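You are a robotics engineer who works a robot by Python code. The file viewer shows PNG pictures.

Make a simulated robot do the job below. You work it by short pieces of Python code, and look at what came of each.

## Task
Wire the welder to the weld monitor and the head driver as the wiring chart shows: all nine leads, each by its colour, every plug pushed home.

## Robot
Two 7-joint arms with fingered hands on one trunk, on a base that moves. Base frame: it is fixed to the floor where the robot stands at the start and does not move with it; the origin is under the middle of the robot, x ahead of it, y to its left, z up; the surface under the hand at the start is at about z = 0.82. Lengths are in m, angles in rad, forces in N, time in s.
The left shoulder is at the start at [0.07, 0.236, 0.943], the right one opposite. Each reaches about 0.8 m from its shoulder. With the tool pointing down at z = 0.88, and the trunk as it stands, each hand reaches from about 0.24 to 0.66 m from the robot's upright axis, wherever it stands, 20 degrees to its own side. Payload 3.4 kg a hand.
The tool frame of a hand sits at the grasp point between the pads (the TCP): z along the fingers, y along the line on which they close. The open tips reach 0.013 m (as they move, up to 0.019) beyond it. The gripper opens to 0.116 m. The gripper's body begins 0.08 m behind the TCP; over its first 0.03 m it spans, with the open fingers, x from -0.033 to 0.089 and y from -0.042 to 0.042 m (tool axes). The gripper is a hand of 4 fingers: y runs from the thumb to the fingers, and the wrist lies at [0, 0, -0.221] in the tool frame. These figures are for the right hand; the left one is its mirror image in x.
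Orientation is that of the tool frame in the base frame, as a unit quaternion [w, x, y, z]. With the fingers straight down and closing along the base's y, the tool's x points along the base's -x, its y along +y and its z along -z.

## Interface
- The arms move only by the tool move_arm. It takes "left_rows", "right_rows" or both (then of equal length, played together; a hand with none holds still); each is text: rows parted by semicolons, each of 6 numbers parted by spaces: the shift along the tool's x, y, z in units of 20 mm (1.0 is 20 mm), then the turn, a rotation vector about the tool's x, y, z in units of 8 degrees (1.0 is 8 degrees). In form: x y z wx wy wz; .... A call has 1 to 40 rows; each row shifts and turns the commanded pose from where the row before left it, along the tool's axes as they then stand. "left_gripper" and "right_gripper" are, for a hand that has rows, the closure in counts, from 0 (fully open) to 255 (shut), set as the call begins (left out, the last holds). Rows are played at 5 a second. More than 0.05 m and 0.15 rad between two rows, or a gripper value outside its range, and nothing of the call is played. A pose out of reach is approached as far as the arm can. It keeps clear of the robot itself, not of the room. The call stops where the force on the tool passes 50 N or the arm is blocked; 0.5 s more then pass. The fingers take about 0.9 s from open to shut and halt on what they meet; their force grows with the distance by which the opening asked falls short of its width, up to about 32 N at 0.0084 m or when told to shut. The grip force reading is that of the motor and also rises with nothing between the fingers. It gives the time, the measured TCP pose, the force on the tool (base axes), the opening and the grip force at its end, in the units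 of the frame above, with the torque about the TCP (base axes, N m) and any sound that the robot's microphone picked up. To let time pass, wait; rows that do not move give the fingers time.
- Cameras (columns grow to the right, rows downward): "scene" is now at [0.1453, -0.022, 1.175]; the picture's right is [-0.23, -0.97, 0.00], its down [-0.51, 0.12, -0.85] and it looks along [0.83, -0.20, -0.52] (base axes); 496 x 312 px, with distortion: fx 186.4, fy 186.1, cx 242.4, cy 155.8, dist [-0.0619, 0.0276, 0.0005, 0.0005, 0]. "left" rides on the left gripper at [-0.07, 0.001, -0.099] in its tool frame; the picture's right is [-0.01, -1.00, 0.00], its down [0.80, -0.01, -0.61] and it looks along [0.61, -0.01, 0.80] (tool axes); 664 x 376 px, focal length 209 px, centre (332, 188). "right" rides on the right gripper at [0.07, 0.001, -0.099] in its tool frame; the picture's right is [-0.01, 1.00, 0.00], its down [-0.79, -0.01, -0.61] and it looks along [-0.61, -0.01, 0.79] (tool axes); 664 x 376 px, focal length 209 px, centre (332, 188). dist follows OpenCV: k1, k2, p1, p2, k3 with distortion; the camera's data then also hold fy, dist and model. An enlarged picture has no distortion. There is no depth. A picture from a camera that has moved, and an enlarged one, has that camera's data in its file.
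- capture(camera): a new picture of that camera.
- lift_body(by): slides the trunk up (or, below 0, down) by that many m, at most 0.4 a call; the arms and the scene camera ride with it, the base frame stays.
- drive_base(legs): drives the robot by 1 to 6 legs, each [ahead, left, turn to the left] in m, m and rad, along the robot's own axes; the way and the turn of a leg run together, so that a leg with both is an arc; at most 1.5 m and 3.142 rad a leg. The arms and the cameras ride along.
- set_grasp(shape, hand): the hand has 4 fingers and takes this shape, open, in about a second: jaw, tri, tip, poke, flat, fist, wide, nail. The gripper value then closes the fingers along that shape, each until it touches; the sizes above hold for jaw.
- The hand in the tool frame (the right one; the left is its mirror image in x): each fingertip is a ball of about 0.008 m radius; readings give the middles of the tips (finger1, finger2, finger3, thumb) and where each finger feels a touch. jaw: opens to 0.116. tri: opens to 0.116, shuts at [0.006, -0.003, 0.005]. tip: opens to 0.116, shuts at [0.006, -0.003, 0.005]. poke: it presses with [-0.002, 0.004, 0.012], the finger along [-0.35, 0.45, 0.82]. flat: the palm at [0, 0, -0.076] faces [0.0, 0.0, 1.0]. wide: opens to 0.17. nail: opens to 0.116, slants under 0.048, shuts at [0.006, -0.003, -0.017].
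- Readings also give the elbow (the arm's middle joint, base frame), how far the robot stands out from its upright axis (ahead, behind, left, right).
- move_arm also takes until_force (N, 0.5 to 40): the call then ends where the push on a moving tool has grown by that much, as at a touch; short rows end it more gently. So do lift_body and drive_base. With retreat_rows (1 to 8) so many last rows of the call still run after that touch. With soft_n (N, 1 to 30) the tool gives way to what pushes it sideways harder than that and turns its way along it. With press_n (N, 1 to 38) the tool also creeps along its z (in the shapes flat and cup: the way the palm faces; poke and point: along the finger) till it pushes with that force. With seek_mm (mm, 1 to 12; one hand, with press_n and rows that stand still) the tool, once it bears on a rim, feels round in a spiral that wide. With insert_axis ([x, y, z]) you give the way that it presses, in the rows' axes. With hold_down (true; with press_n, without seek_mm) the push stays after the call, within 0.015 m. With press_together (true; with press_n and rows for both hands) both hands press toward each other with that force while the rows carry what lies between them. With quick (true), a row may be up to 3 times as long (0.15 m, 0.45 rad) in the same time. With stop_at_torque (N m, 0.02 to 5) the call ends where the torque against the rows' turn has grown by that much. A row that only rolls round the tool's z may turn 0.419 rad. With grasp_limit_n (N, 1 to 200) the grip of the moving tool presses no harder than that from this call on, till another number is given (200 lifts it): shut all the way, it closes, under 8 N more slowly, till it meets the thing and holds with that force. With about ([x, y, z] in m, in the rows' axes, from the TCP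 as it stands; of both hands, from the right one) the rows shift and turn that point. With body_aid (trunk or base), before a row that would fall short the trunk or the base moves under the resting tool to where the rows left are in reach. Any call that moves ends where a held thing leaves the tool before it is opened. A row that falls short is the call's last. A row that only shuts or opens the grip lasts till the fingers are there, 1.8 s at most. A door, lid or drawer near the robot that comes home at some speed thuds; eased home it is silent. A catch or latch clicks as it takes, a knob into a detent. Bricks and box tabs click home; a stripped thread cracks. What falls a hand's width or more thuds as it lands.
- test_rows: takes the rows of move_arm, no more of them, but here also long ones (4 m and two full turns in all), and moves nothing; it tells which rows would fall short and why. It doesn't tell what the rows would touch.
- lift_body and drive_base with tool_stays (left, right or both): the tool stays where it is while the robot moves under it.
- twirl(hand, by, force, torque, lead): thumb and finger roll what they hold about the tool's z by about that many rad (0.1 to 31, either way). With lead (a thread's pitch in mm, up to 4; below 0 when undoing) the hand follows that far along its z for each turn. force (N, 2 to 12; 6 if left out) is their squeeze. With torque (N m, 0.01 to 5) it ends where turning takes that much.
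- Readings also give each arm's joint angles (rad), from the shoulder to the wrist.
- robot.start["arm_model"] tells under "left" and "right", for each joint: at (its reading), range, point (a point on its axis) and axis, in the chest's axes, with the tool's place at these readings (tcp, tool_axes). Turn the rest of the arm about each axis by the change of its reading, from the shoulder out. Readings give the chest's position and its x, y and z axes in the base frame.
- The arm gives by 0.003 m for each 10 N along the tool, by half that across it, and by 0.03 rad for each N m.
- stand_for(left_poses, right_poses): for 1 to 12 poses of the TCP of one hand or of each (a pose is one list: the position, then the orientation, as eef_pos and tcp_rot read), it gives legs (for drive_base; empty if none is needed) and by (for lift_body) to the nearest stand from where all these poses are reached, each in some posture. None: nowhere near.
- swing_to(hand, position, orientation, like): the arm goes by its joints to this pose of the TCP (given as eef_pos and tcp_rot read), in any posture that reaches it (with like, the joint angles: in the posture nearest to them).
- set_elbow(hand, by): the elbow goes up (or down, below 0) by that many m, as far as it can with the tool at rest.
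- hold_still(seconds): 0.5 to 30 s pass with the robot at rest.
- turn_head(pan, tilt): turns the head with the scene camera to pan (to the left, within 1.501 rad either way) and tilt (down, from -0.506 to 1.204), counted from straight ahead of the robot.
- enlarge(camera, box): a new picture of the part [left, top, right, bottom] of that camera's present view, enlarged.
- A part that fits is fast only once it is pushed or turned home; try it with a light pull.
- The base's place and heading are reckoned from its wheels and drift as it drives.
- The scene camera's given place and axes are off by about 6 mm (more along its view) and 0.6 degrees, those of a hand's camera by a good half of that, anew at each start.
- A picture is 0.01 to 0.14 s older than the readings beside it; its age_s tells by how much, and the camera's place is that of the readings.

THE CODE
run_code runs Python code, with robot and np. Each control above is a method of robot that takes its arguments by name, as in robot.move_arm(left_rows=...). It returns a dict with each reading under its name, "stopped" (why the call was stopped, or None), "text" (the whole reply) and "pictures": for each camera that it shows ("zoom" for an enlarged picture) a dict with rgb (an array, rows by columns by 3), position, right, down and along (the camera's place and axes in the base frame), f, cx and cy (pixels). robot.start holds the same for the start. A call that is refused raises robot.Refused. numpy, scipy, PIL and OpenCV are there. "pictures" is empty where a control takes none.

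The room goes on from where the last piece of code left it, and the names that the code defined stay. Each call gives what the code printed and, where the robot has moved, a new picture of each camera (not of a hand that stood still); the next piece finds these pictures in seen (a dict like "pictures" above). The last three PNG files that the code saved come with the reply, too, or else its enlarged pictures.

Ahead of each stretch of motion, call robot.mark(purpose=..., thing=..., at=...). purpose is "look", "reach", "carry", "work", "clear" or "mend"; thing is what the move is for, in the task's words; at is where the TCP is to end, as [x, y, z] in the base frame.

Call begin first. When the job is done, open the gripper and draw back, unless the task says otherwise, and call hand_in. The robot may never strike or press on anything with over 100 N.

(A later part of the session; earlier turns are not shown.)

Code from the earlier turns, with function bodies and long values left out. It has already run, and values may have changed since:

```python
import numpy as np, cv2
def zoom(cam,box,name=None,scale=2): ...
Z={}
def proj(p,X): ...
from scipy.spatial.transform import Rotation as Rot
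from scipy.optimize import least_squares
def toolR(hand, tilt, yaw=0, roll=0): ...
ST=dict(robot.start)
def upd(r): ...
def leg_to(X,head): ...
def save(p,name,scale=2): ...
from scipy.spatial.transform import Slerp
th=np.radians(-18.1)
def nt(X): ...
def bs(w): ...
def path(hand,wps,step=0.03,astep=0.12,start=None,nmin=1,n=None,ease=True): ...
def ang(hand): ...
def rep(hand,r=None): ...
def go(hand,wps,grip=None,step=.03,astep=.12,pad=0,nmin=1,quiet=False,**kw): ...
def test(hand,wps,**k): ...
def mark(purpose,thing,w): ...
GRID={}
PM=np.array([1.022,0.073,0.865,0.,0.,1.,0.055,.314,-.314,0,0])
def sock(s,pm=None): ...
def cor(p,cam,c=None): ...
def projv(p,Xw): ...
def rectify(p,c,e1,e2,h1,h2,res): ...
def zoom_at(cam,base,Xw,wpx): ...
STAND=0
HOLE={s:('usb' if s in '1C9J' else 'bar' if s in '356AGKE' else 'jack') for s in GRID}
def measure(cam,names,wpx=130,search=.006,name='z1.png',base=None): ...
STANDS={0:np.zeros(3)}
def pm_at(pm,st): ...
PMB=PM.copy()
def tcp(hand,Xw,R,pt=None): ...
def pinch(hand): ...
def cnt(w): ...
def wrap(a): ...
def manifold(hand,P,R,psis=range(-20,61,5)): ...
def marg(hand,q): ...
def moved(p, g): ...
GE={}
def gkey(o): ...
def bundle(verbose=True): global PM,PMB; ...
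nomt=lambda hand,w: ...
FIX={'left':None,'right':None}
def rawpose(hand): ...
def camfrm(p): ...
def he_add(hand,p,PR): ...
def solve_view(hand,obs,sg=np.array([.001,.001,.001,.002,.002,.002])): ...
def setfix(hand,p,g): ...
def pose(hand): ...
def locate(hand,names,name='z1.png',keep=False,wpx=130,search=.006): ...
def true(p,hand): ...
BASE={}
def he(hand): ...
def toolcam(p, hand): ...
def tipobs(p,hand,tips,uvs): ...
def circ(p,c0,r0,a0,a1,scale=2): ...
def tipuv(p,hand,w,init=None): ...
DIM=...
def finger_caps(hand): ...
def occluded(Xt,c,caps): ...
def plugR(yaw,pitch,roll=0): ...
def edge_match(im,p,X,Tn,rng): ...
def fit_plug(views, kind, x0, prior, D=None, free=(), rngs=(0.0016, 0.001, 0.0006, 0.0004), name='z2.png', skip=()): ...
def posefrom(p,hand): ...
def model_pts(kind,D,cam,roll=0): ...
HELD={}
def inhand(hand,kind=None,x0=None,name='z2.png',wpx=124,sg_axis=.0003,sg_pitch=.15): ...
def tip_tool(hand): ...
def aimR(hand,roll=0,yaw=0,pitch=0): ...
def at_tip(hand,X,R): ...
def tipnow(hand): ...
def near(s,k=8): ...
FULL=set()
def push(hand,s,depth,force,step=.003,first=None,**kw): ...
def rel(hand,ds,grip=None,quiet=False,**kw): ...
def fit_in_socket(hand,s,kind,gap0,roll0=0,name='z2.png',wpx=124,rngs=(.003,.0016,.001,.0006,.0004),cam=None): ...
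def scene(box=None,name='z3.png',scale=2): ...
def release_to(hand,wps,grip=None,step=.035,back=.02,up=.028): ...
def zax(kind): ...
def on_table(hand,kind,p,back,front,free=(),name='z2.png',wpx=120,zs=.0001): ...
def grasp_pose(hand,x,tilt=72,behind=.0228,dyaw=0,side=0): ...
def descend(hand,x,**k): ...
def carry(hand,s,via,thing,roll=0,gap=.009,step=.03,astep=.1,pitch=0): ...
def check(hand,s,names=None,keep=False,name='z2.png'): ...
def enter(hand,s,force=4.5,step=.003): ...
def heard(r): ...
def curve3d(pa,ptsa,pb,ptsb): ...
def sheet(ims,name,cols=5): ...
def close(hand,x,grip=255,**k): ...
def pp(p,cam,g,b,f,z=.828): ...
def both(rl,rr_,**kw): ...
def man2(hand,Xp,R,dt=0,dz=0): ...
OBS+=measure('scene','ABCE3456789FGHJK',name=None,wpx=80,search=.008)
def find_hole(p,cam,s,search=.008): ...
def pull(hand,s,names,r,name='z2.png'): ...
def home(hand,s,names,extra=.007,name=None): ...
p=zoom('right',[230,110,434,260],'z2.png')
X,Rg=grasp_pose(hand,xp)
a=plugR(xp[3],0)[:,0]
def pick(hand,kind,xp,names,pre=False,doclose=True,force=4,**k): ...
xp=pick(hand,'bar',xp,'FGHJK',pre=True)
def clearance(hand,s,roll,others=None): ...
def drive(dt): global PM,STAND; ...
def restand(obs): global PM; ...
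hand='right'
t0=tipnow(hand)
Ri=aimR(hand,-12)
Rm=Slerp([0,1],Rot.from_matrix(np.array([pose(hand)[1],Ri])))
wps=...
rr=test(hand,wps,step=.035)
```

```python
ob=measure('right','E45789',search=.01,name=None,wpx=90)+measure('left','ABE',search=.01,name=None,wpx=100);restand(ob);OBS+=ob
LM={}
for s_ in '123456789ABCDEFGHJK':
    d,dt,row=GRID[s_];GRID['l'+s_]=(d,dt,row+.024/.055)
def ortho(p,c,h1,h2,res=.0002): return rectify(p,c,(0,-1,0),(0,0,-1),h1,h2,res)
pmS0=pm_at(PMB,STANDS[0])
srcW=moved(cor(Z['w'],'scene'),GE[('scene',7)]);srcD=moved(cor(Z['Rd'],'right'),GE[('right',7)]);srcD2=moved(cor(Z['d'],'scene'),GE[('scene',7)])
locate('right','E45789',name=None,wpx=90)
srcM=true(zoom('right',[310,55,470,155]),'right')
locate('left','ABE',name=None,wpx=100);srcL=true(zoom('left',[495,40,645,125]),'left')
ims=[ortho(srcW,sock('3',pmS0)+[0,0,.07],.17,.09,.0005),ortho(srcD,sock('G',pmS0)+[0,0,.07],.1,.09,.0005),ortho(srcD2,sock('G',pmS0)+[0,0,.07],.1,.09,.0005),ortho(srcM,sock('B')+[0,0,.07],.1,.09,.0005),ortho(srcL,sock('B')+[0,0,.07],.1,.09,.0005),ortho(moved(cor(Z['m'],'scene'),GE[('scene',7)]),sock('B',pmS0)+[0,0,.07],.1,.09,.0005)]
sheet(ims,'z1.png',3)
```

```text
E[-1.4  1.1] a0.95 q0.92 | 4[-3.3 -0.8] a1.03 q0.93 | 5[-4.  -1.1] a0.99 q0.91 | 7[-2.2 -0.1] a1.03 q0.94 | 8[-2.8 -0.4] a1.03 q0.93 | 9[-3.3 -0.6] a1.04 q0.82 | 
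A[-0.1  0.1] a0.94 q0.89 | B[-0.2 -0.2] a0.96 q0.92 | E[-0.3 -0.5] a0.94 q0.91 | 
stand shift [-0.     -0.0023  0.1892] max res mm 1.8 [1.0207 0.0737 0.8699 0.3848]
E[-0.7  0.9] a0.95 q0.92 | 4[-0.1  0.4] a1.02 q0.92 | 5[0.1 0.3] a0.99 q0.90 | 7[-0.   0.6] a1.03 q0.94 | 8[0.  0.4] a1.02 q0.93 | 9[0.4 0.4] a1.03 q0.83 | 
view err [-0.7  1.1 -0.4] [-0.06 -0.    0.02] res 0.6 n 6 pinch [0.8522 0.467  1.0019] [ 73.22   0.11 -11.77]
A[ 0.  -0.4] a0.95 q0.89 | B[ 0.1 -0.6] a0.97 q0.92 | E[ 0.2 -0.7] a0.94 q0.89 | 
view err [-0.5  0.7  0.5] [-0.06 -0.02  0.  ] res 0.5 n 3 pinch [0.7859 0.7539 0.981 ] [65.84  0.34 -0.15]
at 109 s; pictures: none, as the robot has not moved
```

View /workdir/runs/start0/z1.png

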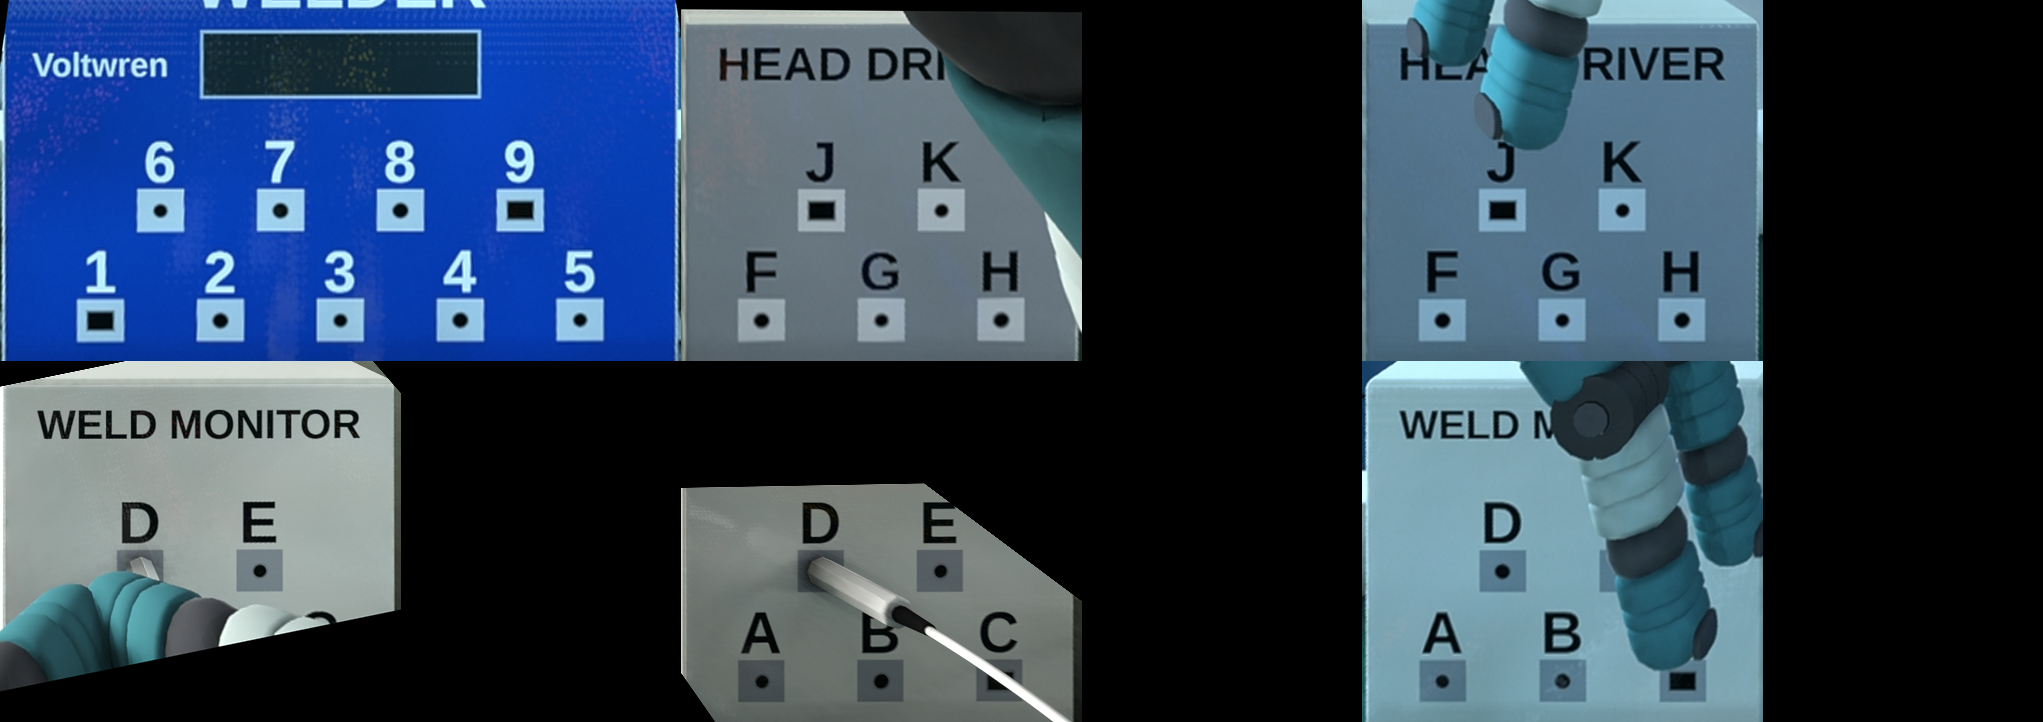

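```python
def addlm(name,src,pm,d=None,dt=None,dz=None,h1=.012,h2=.0115):
    if d: GRID[name]=(d,dt,dz/.055)
    im=ortho(src,sock(name,pm),h1,h2);LM[name]=(cv2.GaussianBlur(im.astype(np.float32).mean(2),(0,0),1.5),h1,h2)
srcm0=moved(cor(Z['m'],'scene'),GE[('scene',7)])
for s_ in '123456789': addlm('l'+s_,srcW,pmS0)
for s_ in 'FGHJK': addlm('l'+s_,srcD,pmS0)
for s_ in 'ABD': addlm('l'+s_,srcm0,pmS0)
addlm('lC',srcL,PM);addlm('lE',srcM,PM)
for n_,dt,dz in [('V1',.137,.128),('V2',.103,.128)]: addlm(n_,srcW,pmS0,'w',dt,dz,.016,.009)
for n_,dt,dz in [('Q1',.069,.112),('Q2',-.069,.112),('Q3',.069,.145),('Q4',-.069,.145)]: addlm(n_,srcW,pmS0,'w',dt,dz,.008,.008)
for n_,dt in [('M1',.066),('M2',.035),('M3',0),('M4',-.032),('M5',-.064)]: addlm(n_,srcM,PM,'m',dt,.128,.016,.010)
for n_,dt in [('H1',.066),('H2',.035),('H3',-.008)]: addlm(n_,srcD,pmS0,'d',dt,.128,.016,.010)
addlm('H4',srcD2,pmS0,'d',-.062,.128,.02,.010)
def find_lm(p,cam,s,search=.006):
    pc=cor(p,cam);c=sock(s);Tm,h1,h2=LM[s];res=.0002;k=int(round(search/res))
    im=ortho(pc,c,h1+k*res,h2+k*res);g=cv2.GaussianBlur(im.astype(np.float32).mean(2),(0,0),2.0)
    m=cv2.matchTemplate(g,Tm,cv2.TM_CCOEFF_NORMED);iy,ix=np.unravel_index(m.argmax(),m.shape);q=m[iy,ix];fx,fy=float(ix),float(iy)
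    ins=0<ix<m.shape[1]-1 and 0<iy<m.shape[0]-1
    if ins:
        fx+=.5*(m[iy,ix-1]-m[iy,ix+1])/(m[iy,ix-1]-2*q+m[iy,ix+1]);fy+=.5*(m[iy-1,ix]-m[iy+1,ix])/(m[iy-1,ix]-2*q+m[iy+1,ix])
    X=c+np.array([0,-(fx-(m.shape[1]-1)/2),-(fy-(m.shape[0]-1)/2)])*res
    return dict(s=s,cam=cam,p={a_:v for a_,v in p.items() if a_!='rgb'},uv=projv(pc,X),off=X-c,size=1,q=q,vis=im,ok=bool(ins and q>.945))
def visible(cam,base,s):
    p=cor(base,cam);X=sock(s);H,W=base['rgb'].shape[:2];Xs=X+np.array([[0,0,0],[0,.008,.008],[0,-.008,.008],[0,.008,-.008],[0,-.008,-.008]])*(1 if s in LM else .6)
    if (bs(X)-p['position'])@p['along']<.03: return False
    uv=np.array([proj(p,bs(x)) for x in Xs])
    if uv.min()<2 or uv[:,0].max()>W-2 or uv[:,1].max()>H-2: return False
    if cam!='scene':
        P,R=rawpose(cam)
        if occluded((Xs-P)@R,he(cam)[0],finger_caps(cam)).any() or uv[:,1].max()>290: return False
    return True
def measure(cam,names=None,wpx=None,search=.006,name=None,base=None,nmax=12):
    base=base or robot.capture(camera=cam)['pictures'][cam];out=[];c=nt(base['position']);bad=[]
    cand=[s for s in (names or GRID) if s not in FULL and visible(cam,base,s)];cand.sort(key=lambda s:np.linalg.norm(sock(s)-c))
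    for s in cand:
        d=(bs(sock(s))-base['position'])@base['along'];w=int(np.clip(base['f']*.085/d,110 if cam!='scene' else 80,260))
        p=zoom_at(cam,base,sock(s),w)
        if p is None: continue
        o=(find_lm if s in LM else find_hole)(p,cam,s,search);o['stand']=STAND;o['clock']=ST['clock']
        (out if o['ok'] else bad).append(o)
        if len(out)>=nmax: break
    print(cam,'used',' '.join(o['s'] for o in out),'| bad',' '.join(o['s'] for o in bad))
    return out
def solve_view(hand,obs,sg=np.array([.0012,.0012,.0012,.002,.002,.002]),show=False):
    def f(g):
        r=[]
        for o in obs:
            p=moved(cor(o['p'],hand),g);X=sock(o['s']);d=np.linalg.norm(bs(X)-p['position'])
            r+=list((projv(p,X)-o['uv'])/p['f']*d/((.00012 if o['s'] in LM else .00004)+.0004*d))
        return np.r_[r,g/sg]
    s=least_squares(f,np.zeros(6),loss='soft_l1',f_scale=1.5,x_scale=sg)
    if show: print({o['s']:tuple(s.fun[2*i:2*i+2].round(1).tolist()) for i,o in enumerate(obs)})
    return s.x,abs(s.fun[:-6]).max() if obs else 0
def locate(hand,names=None,name=None,keep=False,wpx=None,search=.006,show=False):
    base=robot.capture(camera=hand)['pictures'][hand];BASE[hand]=base
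    obs=measure(hand,None,base=base,search=search);g,res=solve_view(hand,obs,show=show);setfix(hand,base,g)
    if keep: OBS.extend([o for o in obs if o['s'] not in LM])
    print('  view err',(g[:3]*1000).round(1),np.degrees(g[3:]).round(2),'res %.1f'%res,'pinch',pinch(hand),ang(hand))
    return obs
locate('left',show=True);locate('right',show=True);inhand('right',name='z2.png')
pl_=zoom('left',[520,40,664,300],'z1.png');pr_=zoom('right',[300,100,460,300],'z3.png')
```

```text
left used lD lA A lE B E lC | bad lB C
{'lD': (1.7, 0.4), 'lA': (1.8, 0.7), 'A': (-0.9, 0.5), 'lE': (0.9, -1.3), 'B': (-0.6, -0.0), 'E': (-0.9, -0.1), 'lC': (-0.6, -0.3)}
  view err [-1.7  0.1  1.3] [ 0.05 -0.05  0.1 ] res 1.8 pinch [0.7848 0.7537 0.9819] [65.87  0.44 -0.05]
right used M1 M2 M3 M4 lD M5 lE E V1 V2 Q3 l6 | bad 
{'M1': (-0.0, 0.3), 'M2': (-0.2, 0.0), 'M3': (-0.3, -0.1), 'M4': (-0.6, -0.4), 'lD': (1.4, 0.8), 'M5': (-0.8, -0.7), 'lE': (-0.5, -0.5), 'E': (0.0, -0.2), 'V1': (0.8, 0.5), 'V2': (0.6, 0.2), 'Q3': (-0.4, 0.7), 'l6': (0.2, -0.5)}
  view err [-0.7  1.7 -0.3] [-0.05  0.   -0.1 ] res 1.4 pinch [0.8521 0.4674 1.0021] [ 73.22  -0.01 -11.76]
held: front [0.8747 0.4658 1.0017] yaw/pitch/roll [  1.2   0.6 -21.3] pinch behind front 22.5 tip [0.8837 0.466  1.0018] tip in tool [-10.2   1.3  35.3] (74, 75)
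at 109 s; pictures: z2.png, z1.png, z3.png
```

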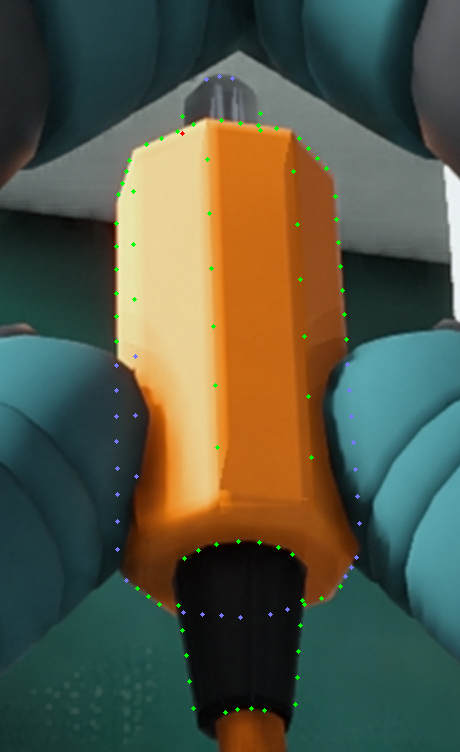

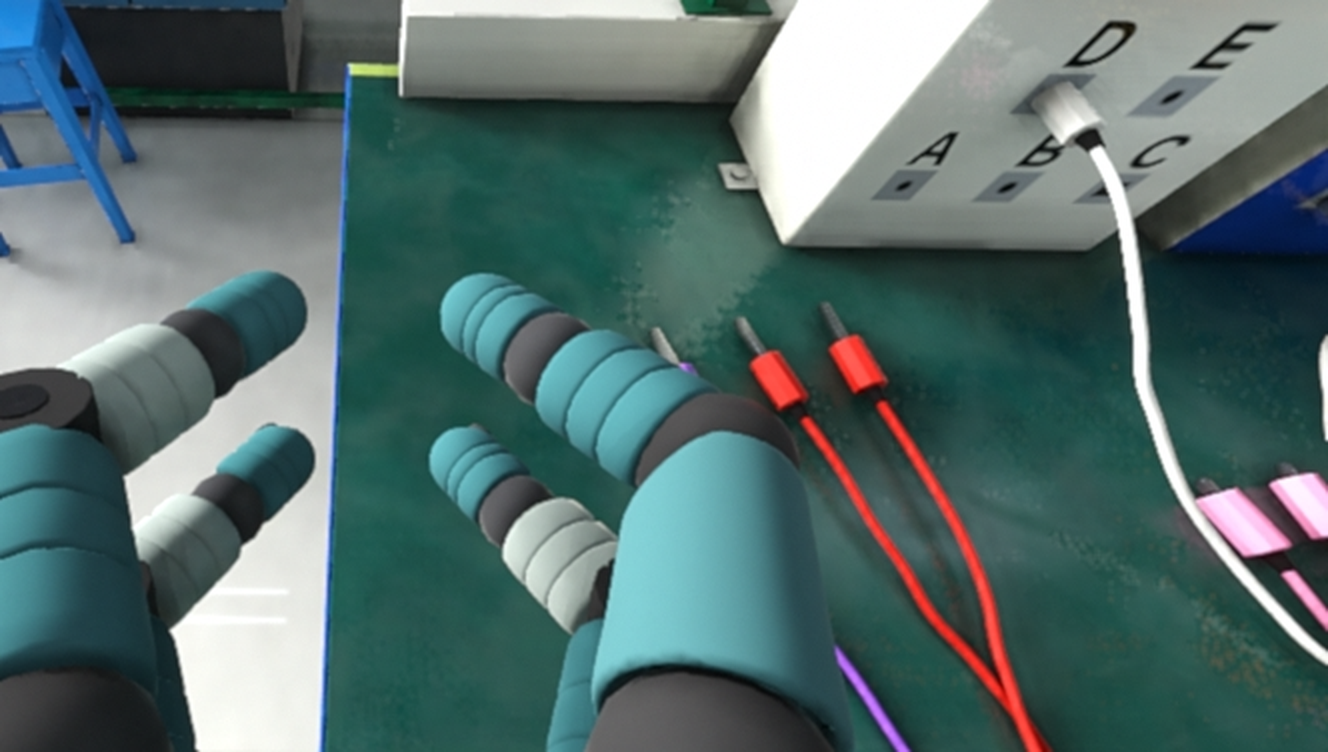

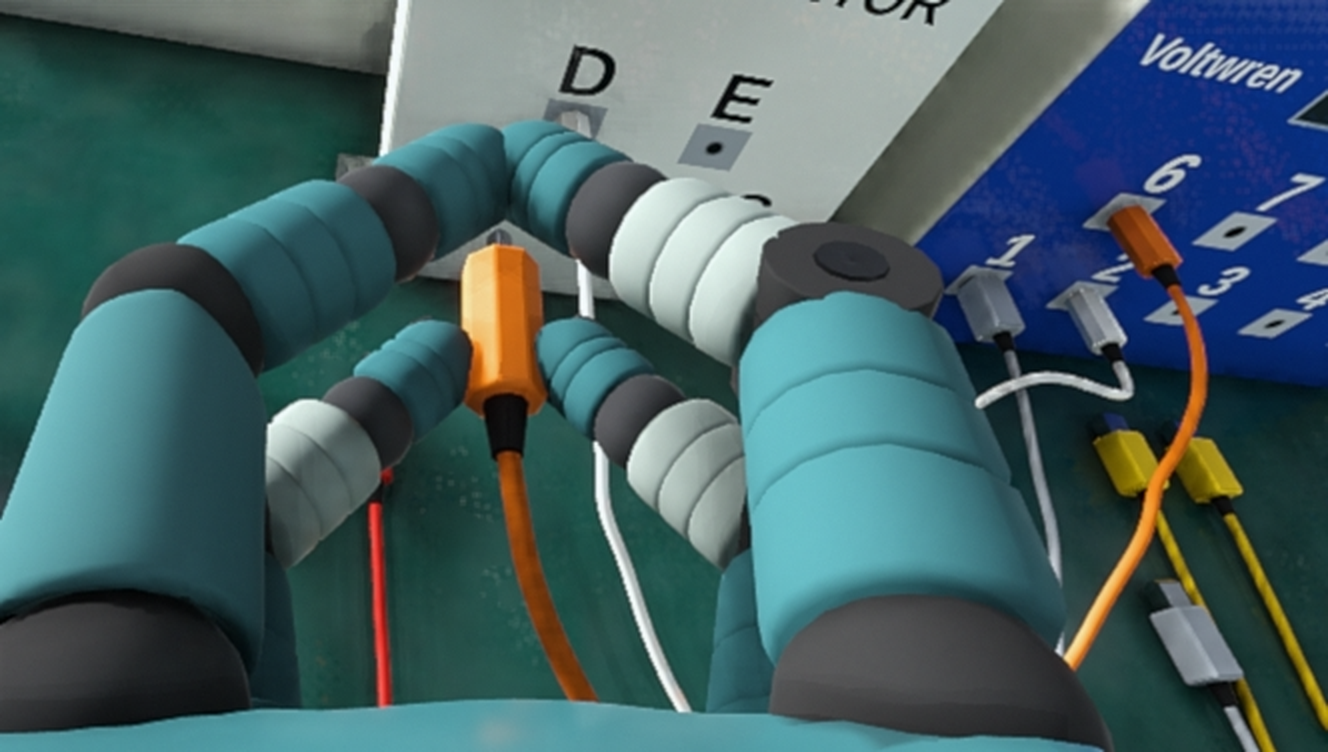

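```python
_sock=sock;LMDN=0.0004
def sock(s,pm=None): return _sock(s,pm)+([LMDN,0,0] if len(s)>1 else 0)
def mk_templates():
    for s_ in '123456789': addlm('l'+s_,srcW,pmS0)
    for s_ in 'FGHJK': addlm('l'+s_,srcD,pmS0)
    for s_ in 'ABD': addlm('l'+s_,srcm0,pmS0)
    addlm('lC',srcL,PM);addlm('lE',srcM,PM)
    for n_ in list(LM):
        if n_[0] in 'VQMH': addlm(n_,{'V':srcW,'Q':srcW,'M':srcM,'H':srcD2 if n_=='H4' else srcD}[n_[0]],PM if n_[0]=='M' else pmS0,h1=LM[n_][1],h2=LM[n_][2])
mk_templates()
locate('left',show=True);locate('right',show=True)
hand='right';s='A'
r=carry(hand,s,[(.895,.47,.975),(.935,.478,.905),(.98,.466,.876)],'orange lead to monitor socket A',roll=-32,step=.025)
if r:
    check(hand,s,keep=True)
    Lb=robot.capture(camera='left')['pictures']['left'];p=zoom_at('left',Lb,sock('A')-[.04,0,-.02],170);save(p,'z1.png')
```

```text
left used lD lA A lE B E lC | bad lB C
{'lD': (0.0, 0.2), 'lA': (-0.1, 0.3), 'A': (-0.0, 0.3), 'lE': (0.2, -0.9), 'B': (-0.2, 0.0), 'E': (0.4, 0.1), 'lC': (-0.4, -0.0)}
  view err [-0.8  0.7  0.7] [-0.06  0.    0.03] res 0.9 pinch [0.7856 0.754  0.9812] [65.82  0.37 -0.15]
right used M1 M2 M3 M4 lD M5 lE E V1 V2 Q3 l6 | bad 
{'M1': (-0.2, 0.3), 'M2': (-0.2, 0.1), 'M3': (-0.2, -0.1), 'M4': (-0.3, -0.4), 'lD': (0.1, 0.4), 'M5': (-0.2, -0.6), 'lE': (-0.2, -0.3), 'E': (0.5, 0.1), 'V1': (0.2, 0.3), 'V2': (0.3, 0.1), 'Q3': (-0.2, 0.7), 'l6': (0.1, -0.5)}
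  view err [-0.7  1.3 -0.2] [-0.02  0.02 -0.03] res 0.7 pinch [0.8522 0.4672 1.0021] [ 73.2    0.06 -11.72]
11 rows: every row is in reach
right fingertips at the last pose, as now bent (base frame): [[1.084, 0.135, 0.902], [1.065, 0.113, 0.876], [1.072, 0.132, 0.863], [1.086, 0.141, 0.898]]
right P [0.979  0.4598 0.8847] tilt/yaw/roll [ 74.86  -0.66 -32.02] F [0.4 0.  0. ] w 0.0031 gf 31.9 elb [0.59 0.25 0.98] t 111.9
['right_touch: [-, [-0.0184, 0.009, 0.0035], [-0.0183, -0.0057, 0.004], -]', "right joints allow a turn about the tool's z of: [3.665, -2.618]"]
[1.881, -0.136, -1.951, 0.981, -2.431, 1.169, -0.511]
right used lD lE M4 E M5 l1 l6 Q1 l2 l7 l3 3 | bad M3 7
  view err [-2.6  1.   0.1] [ 0.02 -0.07  0.21] res 1.4 pinch [0.9764 0.4512 0.8685] [ 75.05  -0.69 -31.96]
held: front [0.9994 0.449  0.8681] yaw/pitch/roll [  0.5   0.  -41.2] pinch behind front 23.0 tip [1.0084 0.4491 0.8681] tip in tool [-10.6   1.2  35.9] (72, 76)
tip - socket [-9.9  0.5 -2. ]
at 112 s; pictures: scene, right, z2.png, z1.png
```

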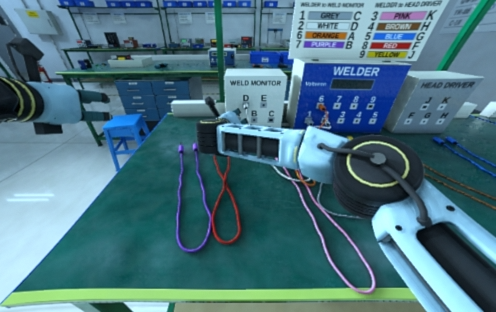

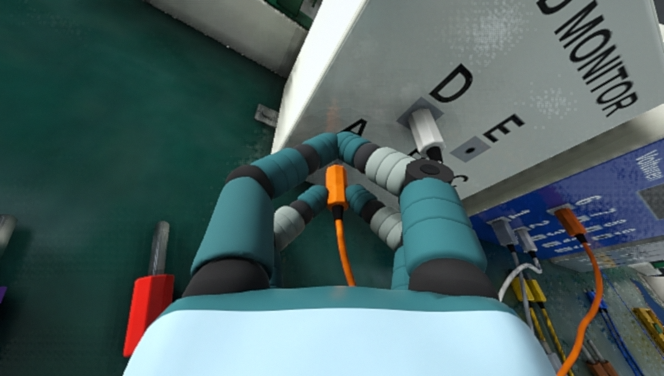

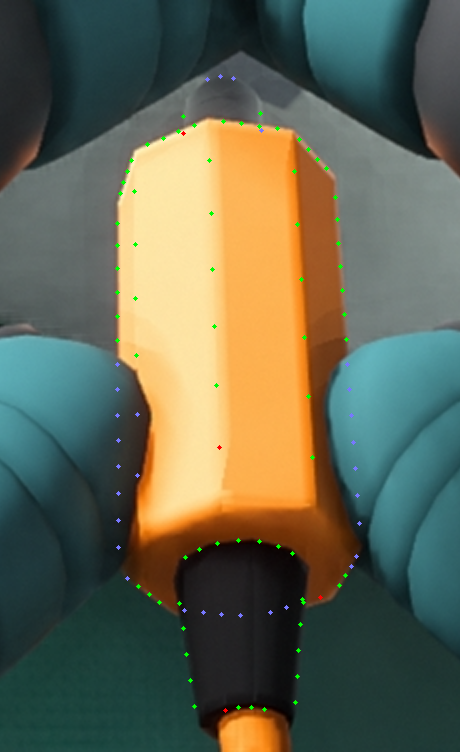

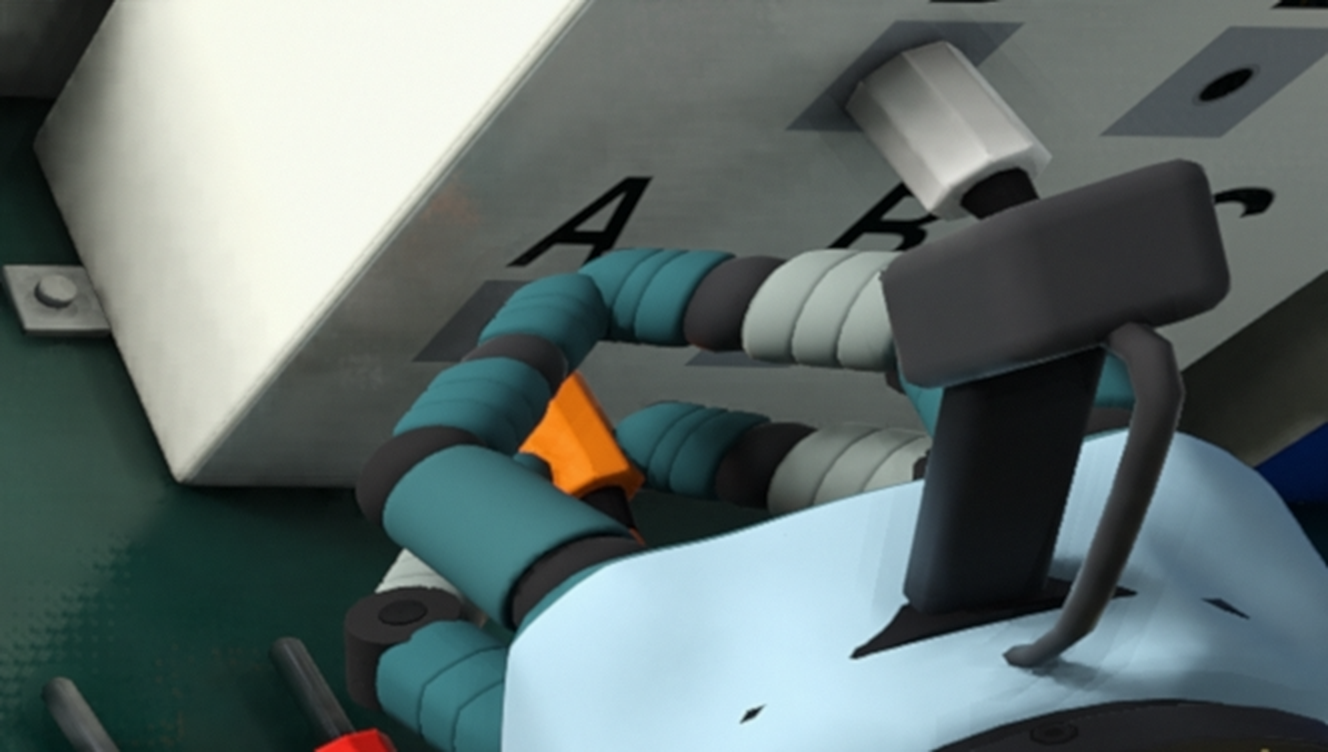

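```python
def insert(hand,s,extra=.007):
    dep=enter(hand,s)
    r=home(hand,s,None,extra=extra)
    if r is None: return False
    snap=any('snap' in l for l in heard(r))
    if not snap:
        check(hand,s,name='z1.png');print('NO SNAP');return False
    pull(hand,s,None,r);FULL.add(s);return True
insert(hand,s)
```

```text
right P [0.9928 0.46   0.8859] tilt/yaw/roll [ 74.87  -0.76 -31.95] F [ 0.2 -0.9  0.5] w 0.0035 gf 31.8 elb [0.58 0.27 0.97] t 114.0
STOPPED stopped in row 8 (right hand): the force on the tool changed by as much as was asked; the commanded pose now lies on the row's line, as far along as the tool got
['right_touch: [-, [-0.0192, 0.0094, 0.0038], [-0.018, -0.0061, 0.0044], -]', "right joints allow a turn about the tool's z of: [3.665, -2.618]", "stopped in row 8 (right hand): the force on the tool changed by as much as was asked; the commanded pose now lies on the row's line, as far along as the tool got"]
depth by reading 3.9 of 9.0
right used lD M3 lE M4 M5 l6 Q1 l2 l7 l3 3 4 | bad l1 7 l8 8 l4
  view err [-1.1  0.9  0.3] [-0.11 -0.07  0.17] res 1.8 pinch [0.991  0.451  0.8699] [ 75.07  -0.75 -31.94]
held: front [1.014  0.4483 0.8692] yaw/pitch/roll [ -0.5  -0.5 -41.4] pinch behind front 23.0 tip [1.023  0.4482 0.8691] tip in tool [-11.2   1.6  36.1] (72, 78)
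tip - socket [ 4.7 -0.4 -0.9]
right P [1.0009 0.4595 0.885 ] tilt/yaw/roll [ 74.72  -0.9  -31.83] F [-11.6  -2.2  -0.2] w 0.0037 gf 32.0 elb [0.58 0.27 0.96] t 115.6
['heard: snap'] mean F [-10.4  -1.5  -0.3]
pull F [ 1.5 -0.7  0.1] []
right used lD M3 lE M4 l6 l2 l7 l3 3 4 | bad A l1 7 l8 8 l4 l9 9 l5 5 lF F J lG G K lH H
  view err [-2.1  0.5 -0.1] [-0.14 -0.02  0.19] res 1.4 pinch [0.9966 0.4506 0.8691] [ 75.17  -0.79 -31.98]
held: front [1.0196 0.4482 0.869 ] yaw/pitch/roll [  0.    0.7 -41.3] pinch behind front 23.0 tip [1.0286 0.4482 0.8691] tip in tool [-10.4   1.7  35.9] (67, 72)
depth after pull [10.3 -0.4 -0.9]
at 116 s; pictures: scene, right, z2.png
```

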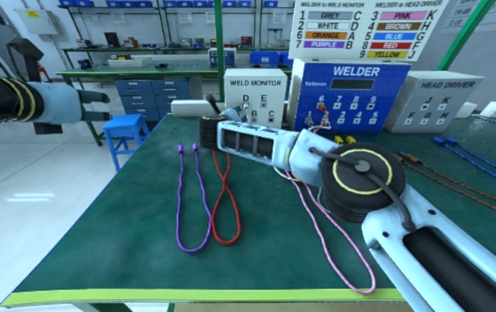

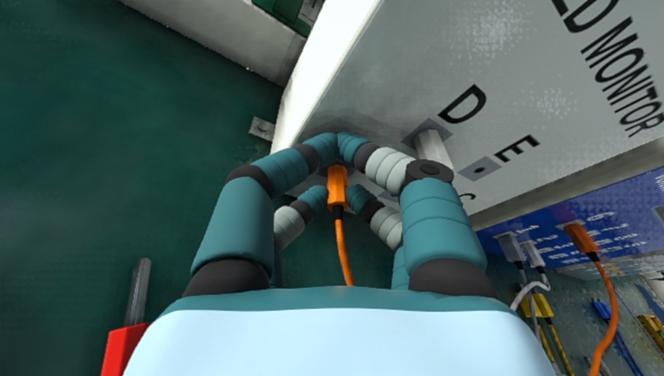

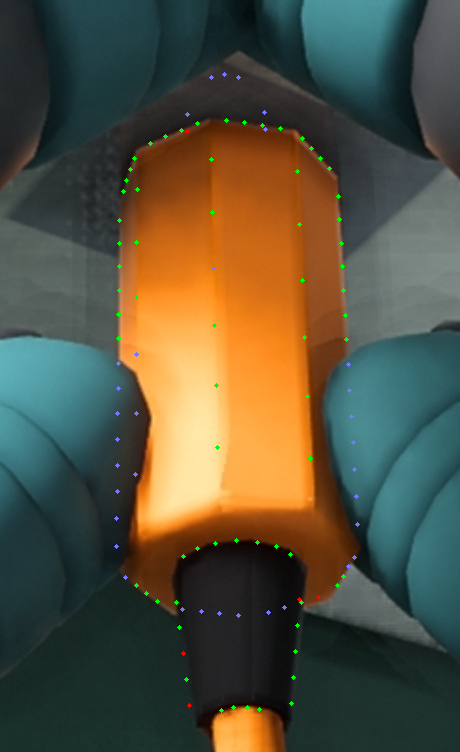

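```python
def pull(hand,s,names,r,name='z2.png'):
    Fv=nt(r[hand+'_mean force']);F=-Fv[0];d=(F+4.5)*.0005;dz=(F+4)*.00008+np.clip(Fv[2],-4,4)*.0003
    r=rel(hand,[(-d/2,0,dz/2)]*2+[(0,0,0)]*2,quiet=True);print('pull F',nt(r[hand+'_mean force']).round(1),heard(r))
    locate(hand,names,name=None);inhand(hand,name=name);print('depth after pull',((tipnow(hand)-sock(s))*1000).round(1));return r
def rel_rows(hand,wps,step=.035,**k):
    P,R=pose(hand);return [np.r_[R.T@np.array([.0015,0,0])/.02,0,0,0],np.zeros(6)]+path(hand,wps,step=step,start=(P+[.0015,0,0],R),**k)
def run_both(rows_l,rows_r,**kw):
    a=both(rows_l,rows_r);t=robot.test_rows(**a)['text']
    if 'every row' not in t: print(t);return None
    r=upd(robot.move_arm(**a,**kw));rep('left');rep('right',r);print(ST['left_joint angles'],ST['right_joint angles']);return r
P,R=pose('right');R1_=toolR('right',73,0,-15);R2_=toolR('right',70,5)
rows_r=rel_rows('right',[(P+[-.03,.006,.008],R,.014),(P+[-.06,.022,.05],R,.02),(tcp('right',(.89,.45,.985),R1_),R1_),(tcp('right',(.81,.2,.985),R2_),R2_)])
Rg=toolR('left',72,15.5)
rows_l=path('left',[(tcp('left',(.85,.62,.93),Rg),toolR('left',71,12)),(tcp('left',(.868,.571,.866),Rg),Rg,.02)],n=len(rows_r))
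mark('reach','purple lead, first plug',tcp('left',(.894,.578,.828),Rg))
r=run_both(rows_l,rows_r,right_gripper=cnt(.026),left_gripper=cnt(.0245));HELD.pop('right',None)
locate('left',keep=True);p=zoom('left',[230,110,434,260],'z2.png');scene([150,90,380,260]);
```

```text
left P [0.8689 0.5697 0.8877] tilt/yaw/roll [72.02 15.53  0.17] F [0.9 0.1 0.2] w 0.0261 gf 0.1 elb [0.56 0.8  0.94] t 121.5
right P [0.8112 0.1985 1.004 ] tilt/yaw/roll [70.03  5.03 -0.24] F [-0.  -0.2  0.1] w 0.0275 gf 0.0 elb [ 0.44 -0.05  0.98] t 121.5
["left joints allow a turn about the tool's z of: [3.491, -3.142]", "right joints allow a turn about the tool's z of: [3.665, -2.443]"]
[1.698, 0.63, -1.546, 1.953, -2.702, 1.614, -0.044] [2.164, 1.182, -1.592, 2.152, -2.087, 1.147, -0.545]
left used lA B | bad lB C
  view err [-0.4 -0.4  0.6] [-0.02 -0.01 -0.03] res 0.1 pinch [0.8685 0.57   0.8674] [72.2 15.6  0.1]
at 122 s; pictures: scene, right, left, z2.png, z3.png
```

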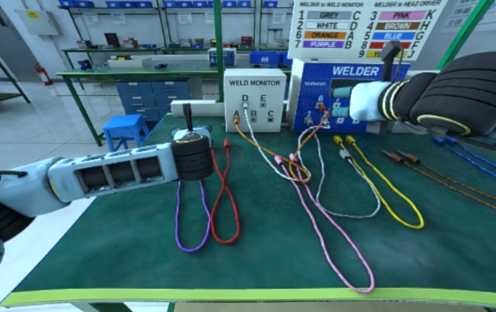

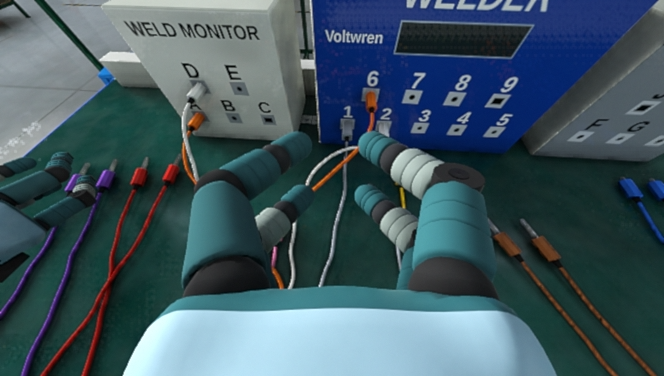

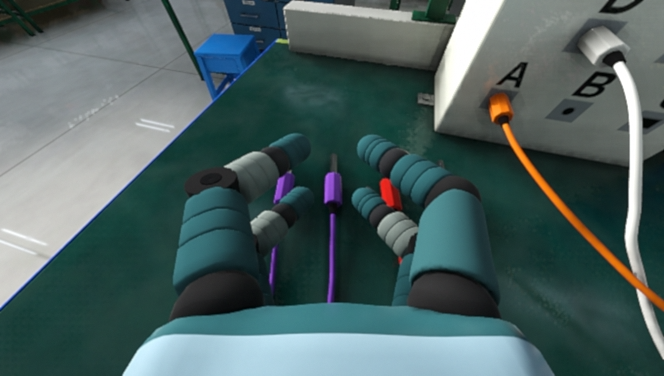

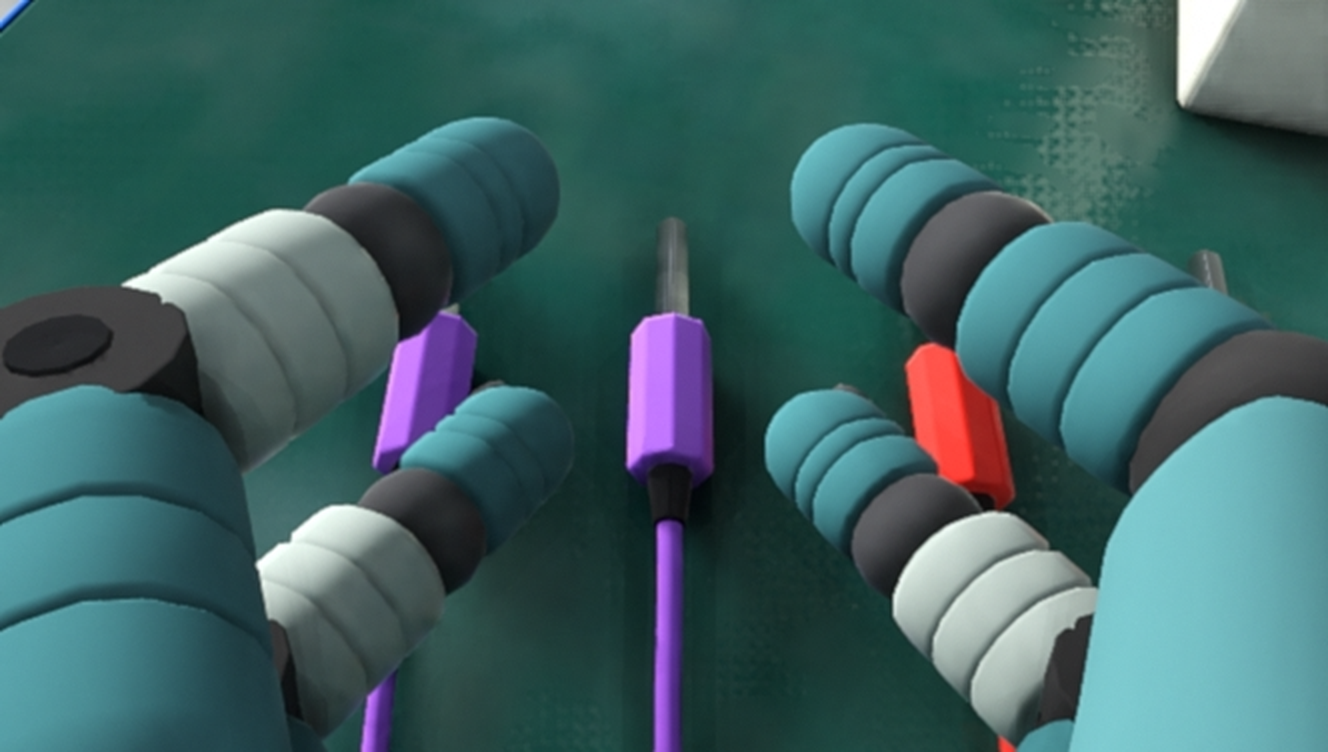

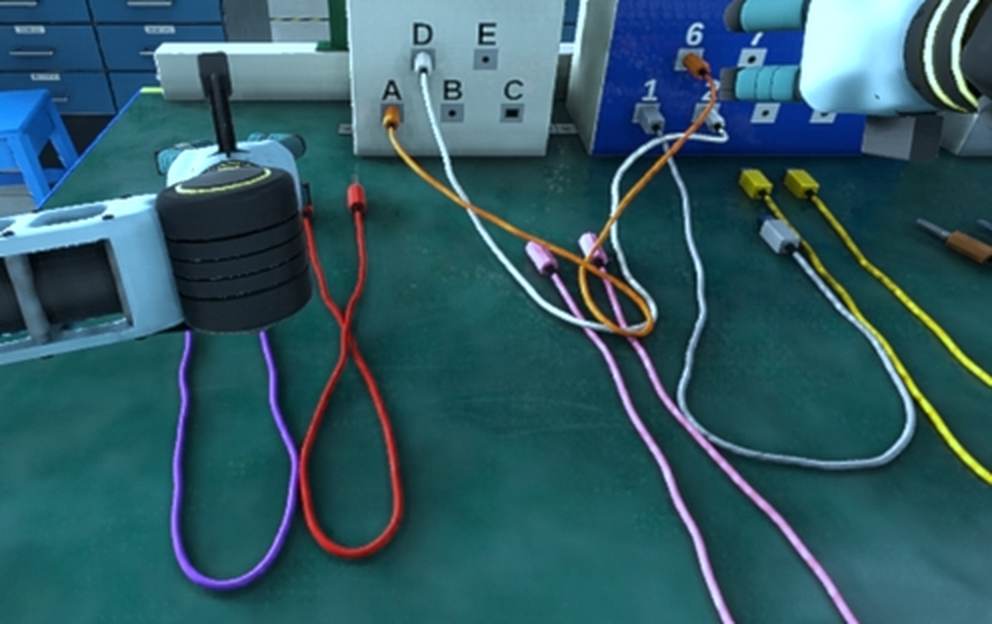

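```python
hand='left';LB=true(BASE['left'],'left');locate('right');RB=true(BASE['right'],'right')
ZS=cor(scene([215,95,345,195],'z3.png'),'scene');ZR=true(zoom('right',[150,60,390,290],'z2.png'),'right');ZLc=true(zoom('left',[464,20,664,376]),'left')
xp=on_table(hand,'jack',p,(670,474),(673,222),name=None)
xp=pick(hand,'jack',xp,None)
save(ZLc,'z1.png');save(ZR,'z2.png');save(ZS,'z3.png')
```

```text
right used Q3 V1 V2 Q1 l6 M5 l7 M4 7 l1 Q4 l8 | bad 
  view err [-1.6 -1.3  0.3] [-0.03 -0.05  0.04] res 1.2 pinch [0.8087 0.1999 0.9861] [70.27  4.95 -0.23]
plug front [0.9167 0.5831 0.827 ] yaw/pitch/roll [15.4 -0.   4. ] (104, 105) {}
left P [0.8945 0.5764 0.848 ] tilt/yaw/roll [72.18 15.69  0.2 ] F [ 0.5 -0.3 -0.4] w 0.0261 gf 0.2 elb [0.57 0.8  0.92] t 124.0
["left joints allow a turn about the tool's z of: [3.665, -2.967]"]
left used lA | bad 
  view err [ 0.1  0.2 -0.2] [0.   0.01 0.01] res 0.0 pinch [0.8951 0.5762 0.828 ] [72.25 15.72  0.13]
pinch error [ 0.4 -0.9  0.5] [1.628, 0.623, -1.599, 1.869, -2.786, 1.518, -0.009]
plug moved [ 0.7 -0.6 -0.4] 0.1 (103, 107)
left P [0.8964 0.577  0.8485] tilt/yaw/roll [72.18 15.53  0.17] F [0.7 0.2 0.3] w 0.0048 gf 31.8 elb [0.57 0.8  0.92] t 126.8
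['left_touch: [-, [0.0188, 0.0079, 0.0041], [0.0196, -0.0069, 0.004], -]'] [[-0.0198, 0.004, 0.0035], [0.0187, 0.0122, 0.0044], [0.0191, -0.0114, 0.0038], [-0.019, -0.0055, 0.0023]]
left used lA | bad 
  view err [ 0.   0.3 -0.6] [0.01 0.02 0.01] res 0.0 pinch [0.8968 0.5765 0.8272] [72.29 15.65  0.13]
held: front [0.9171 0.5825 0.8265] yaw/pitch/roll [14.7 -0.1 -0.1] pinch behind front 21.2 tip [0.946  0.5901 0.8265] tip in tool [ 4.2 -0.2 53.8] (67, 68)
at 127 s; pictures: scene, left, z1.png, z2.png, z3.png
```

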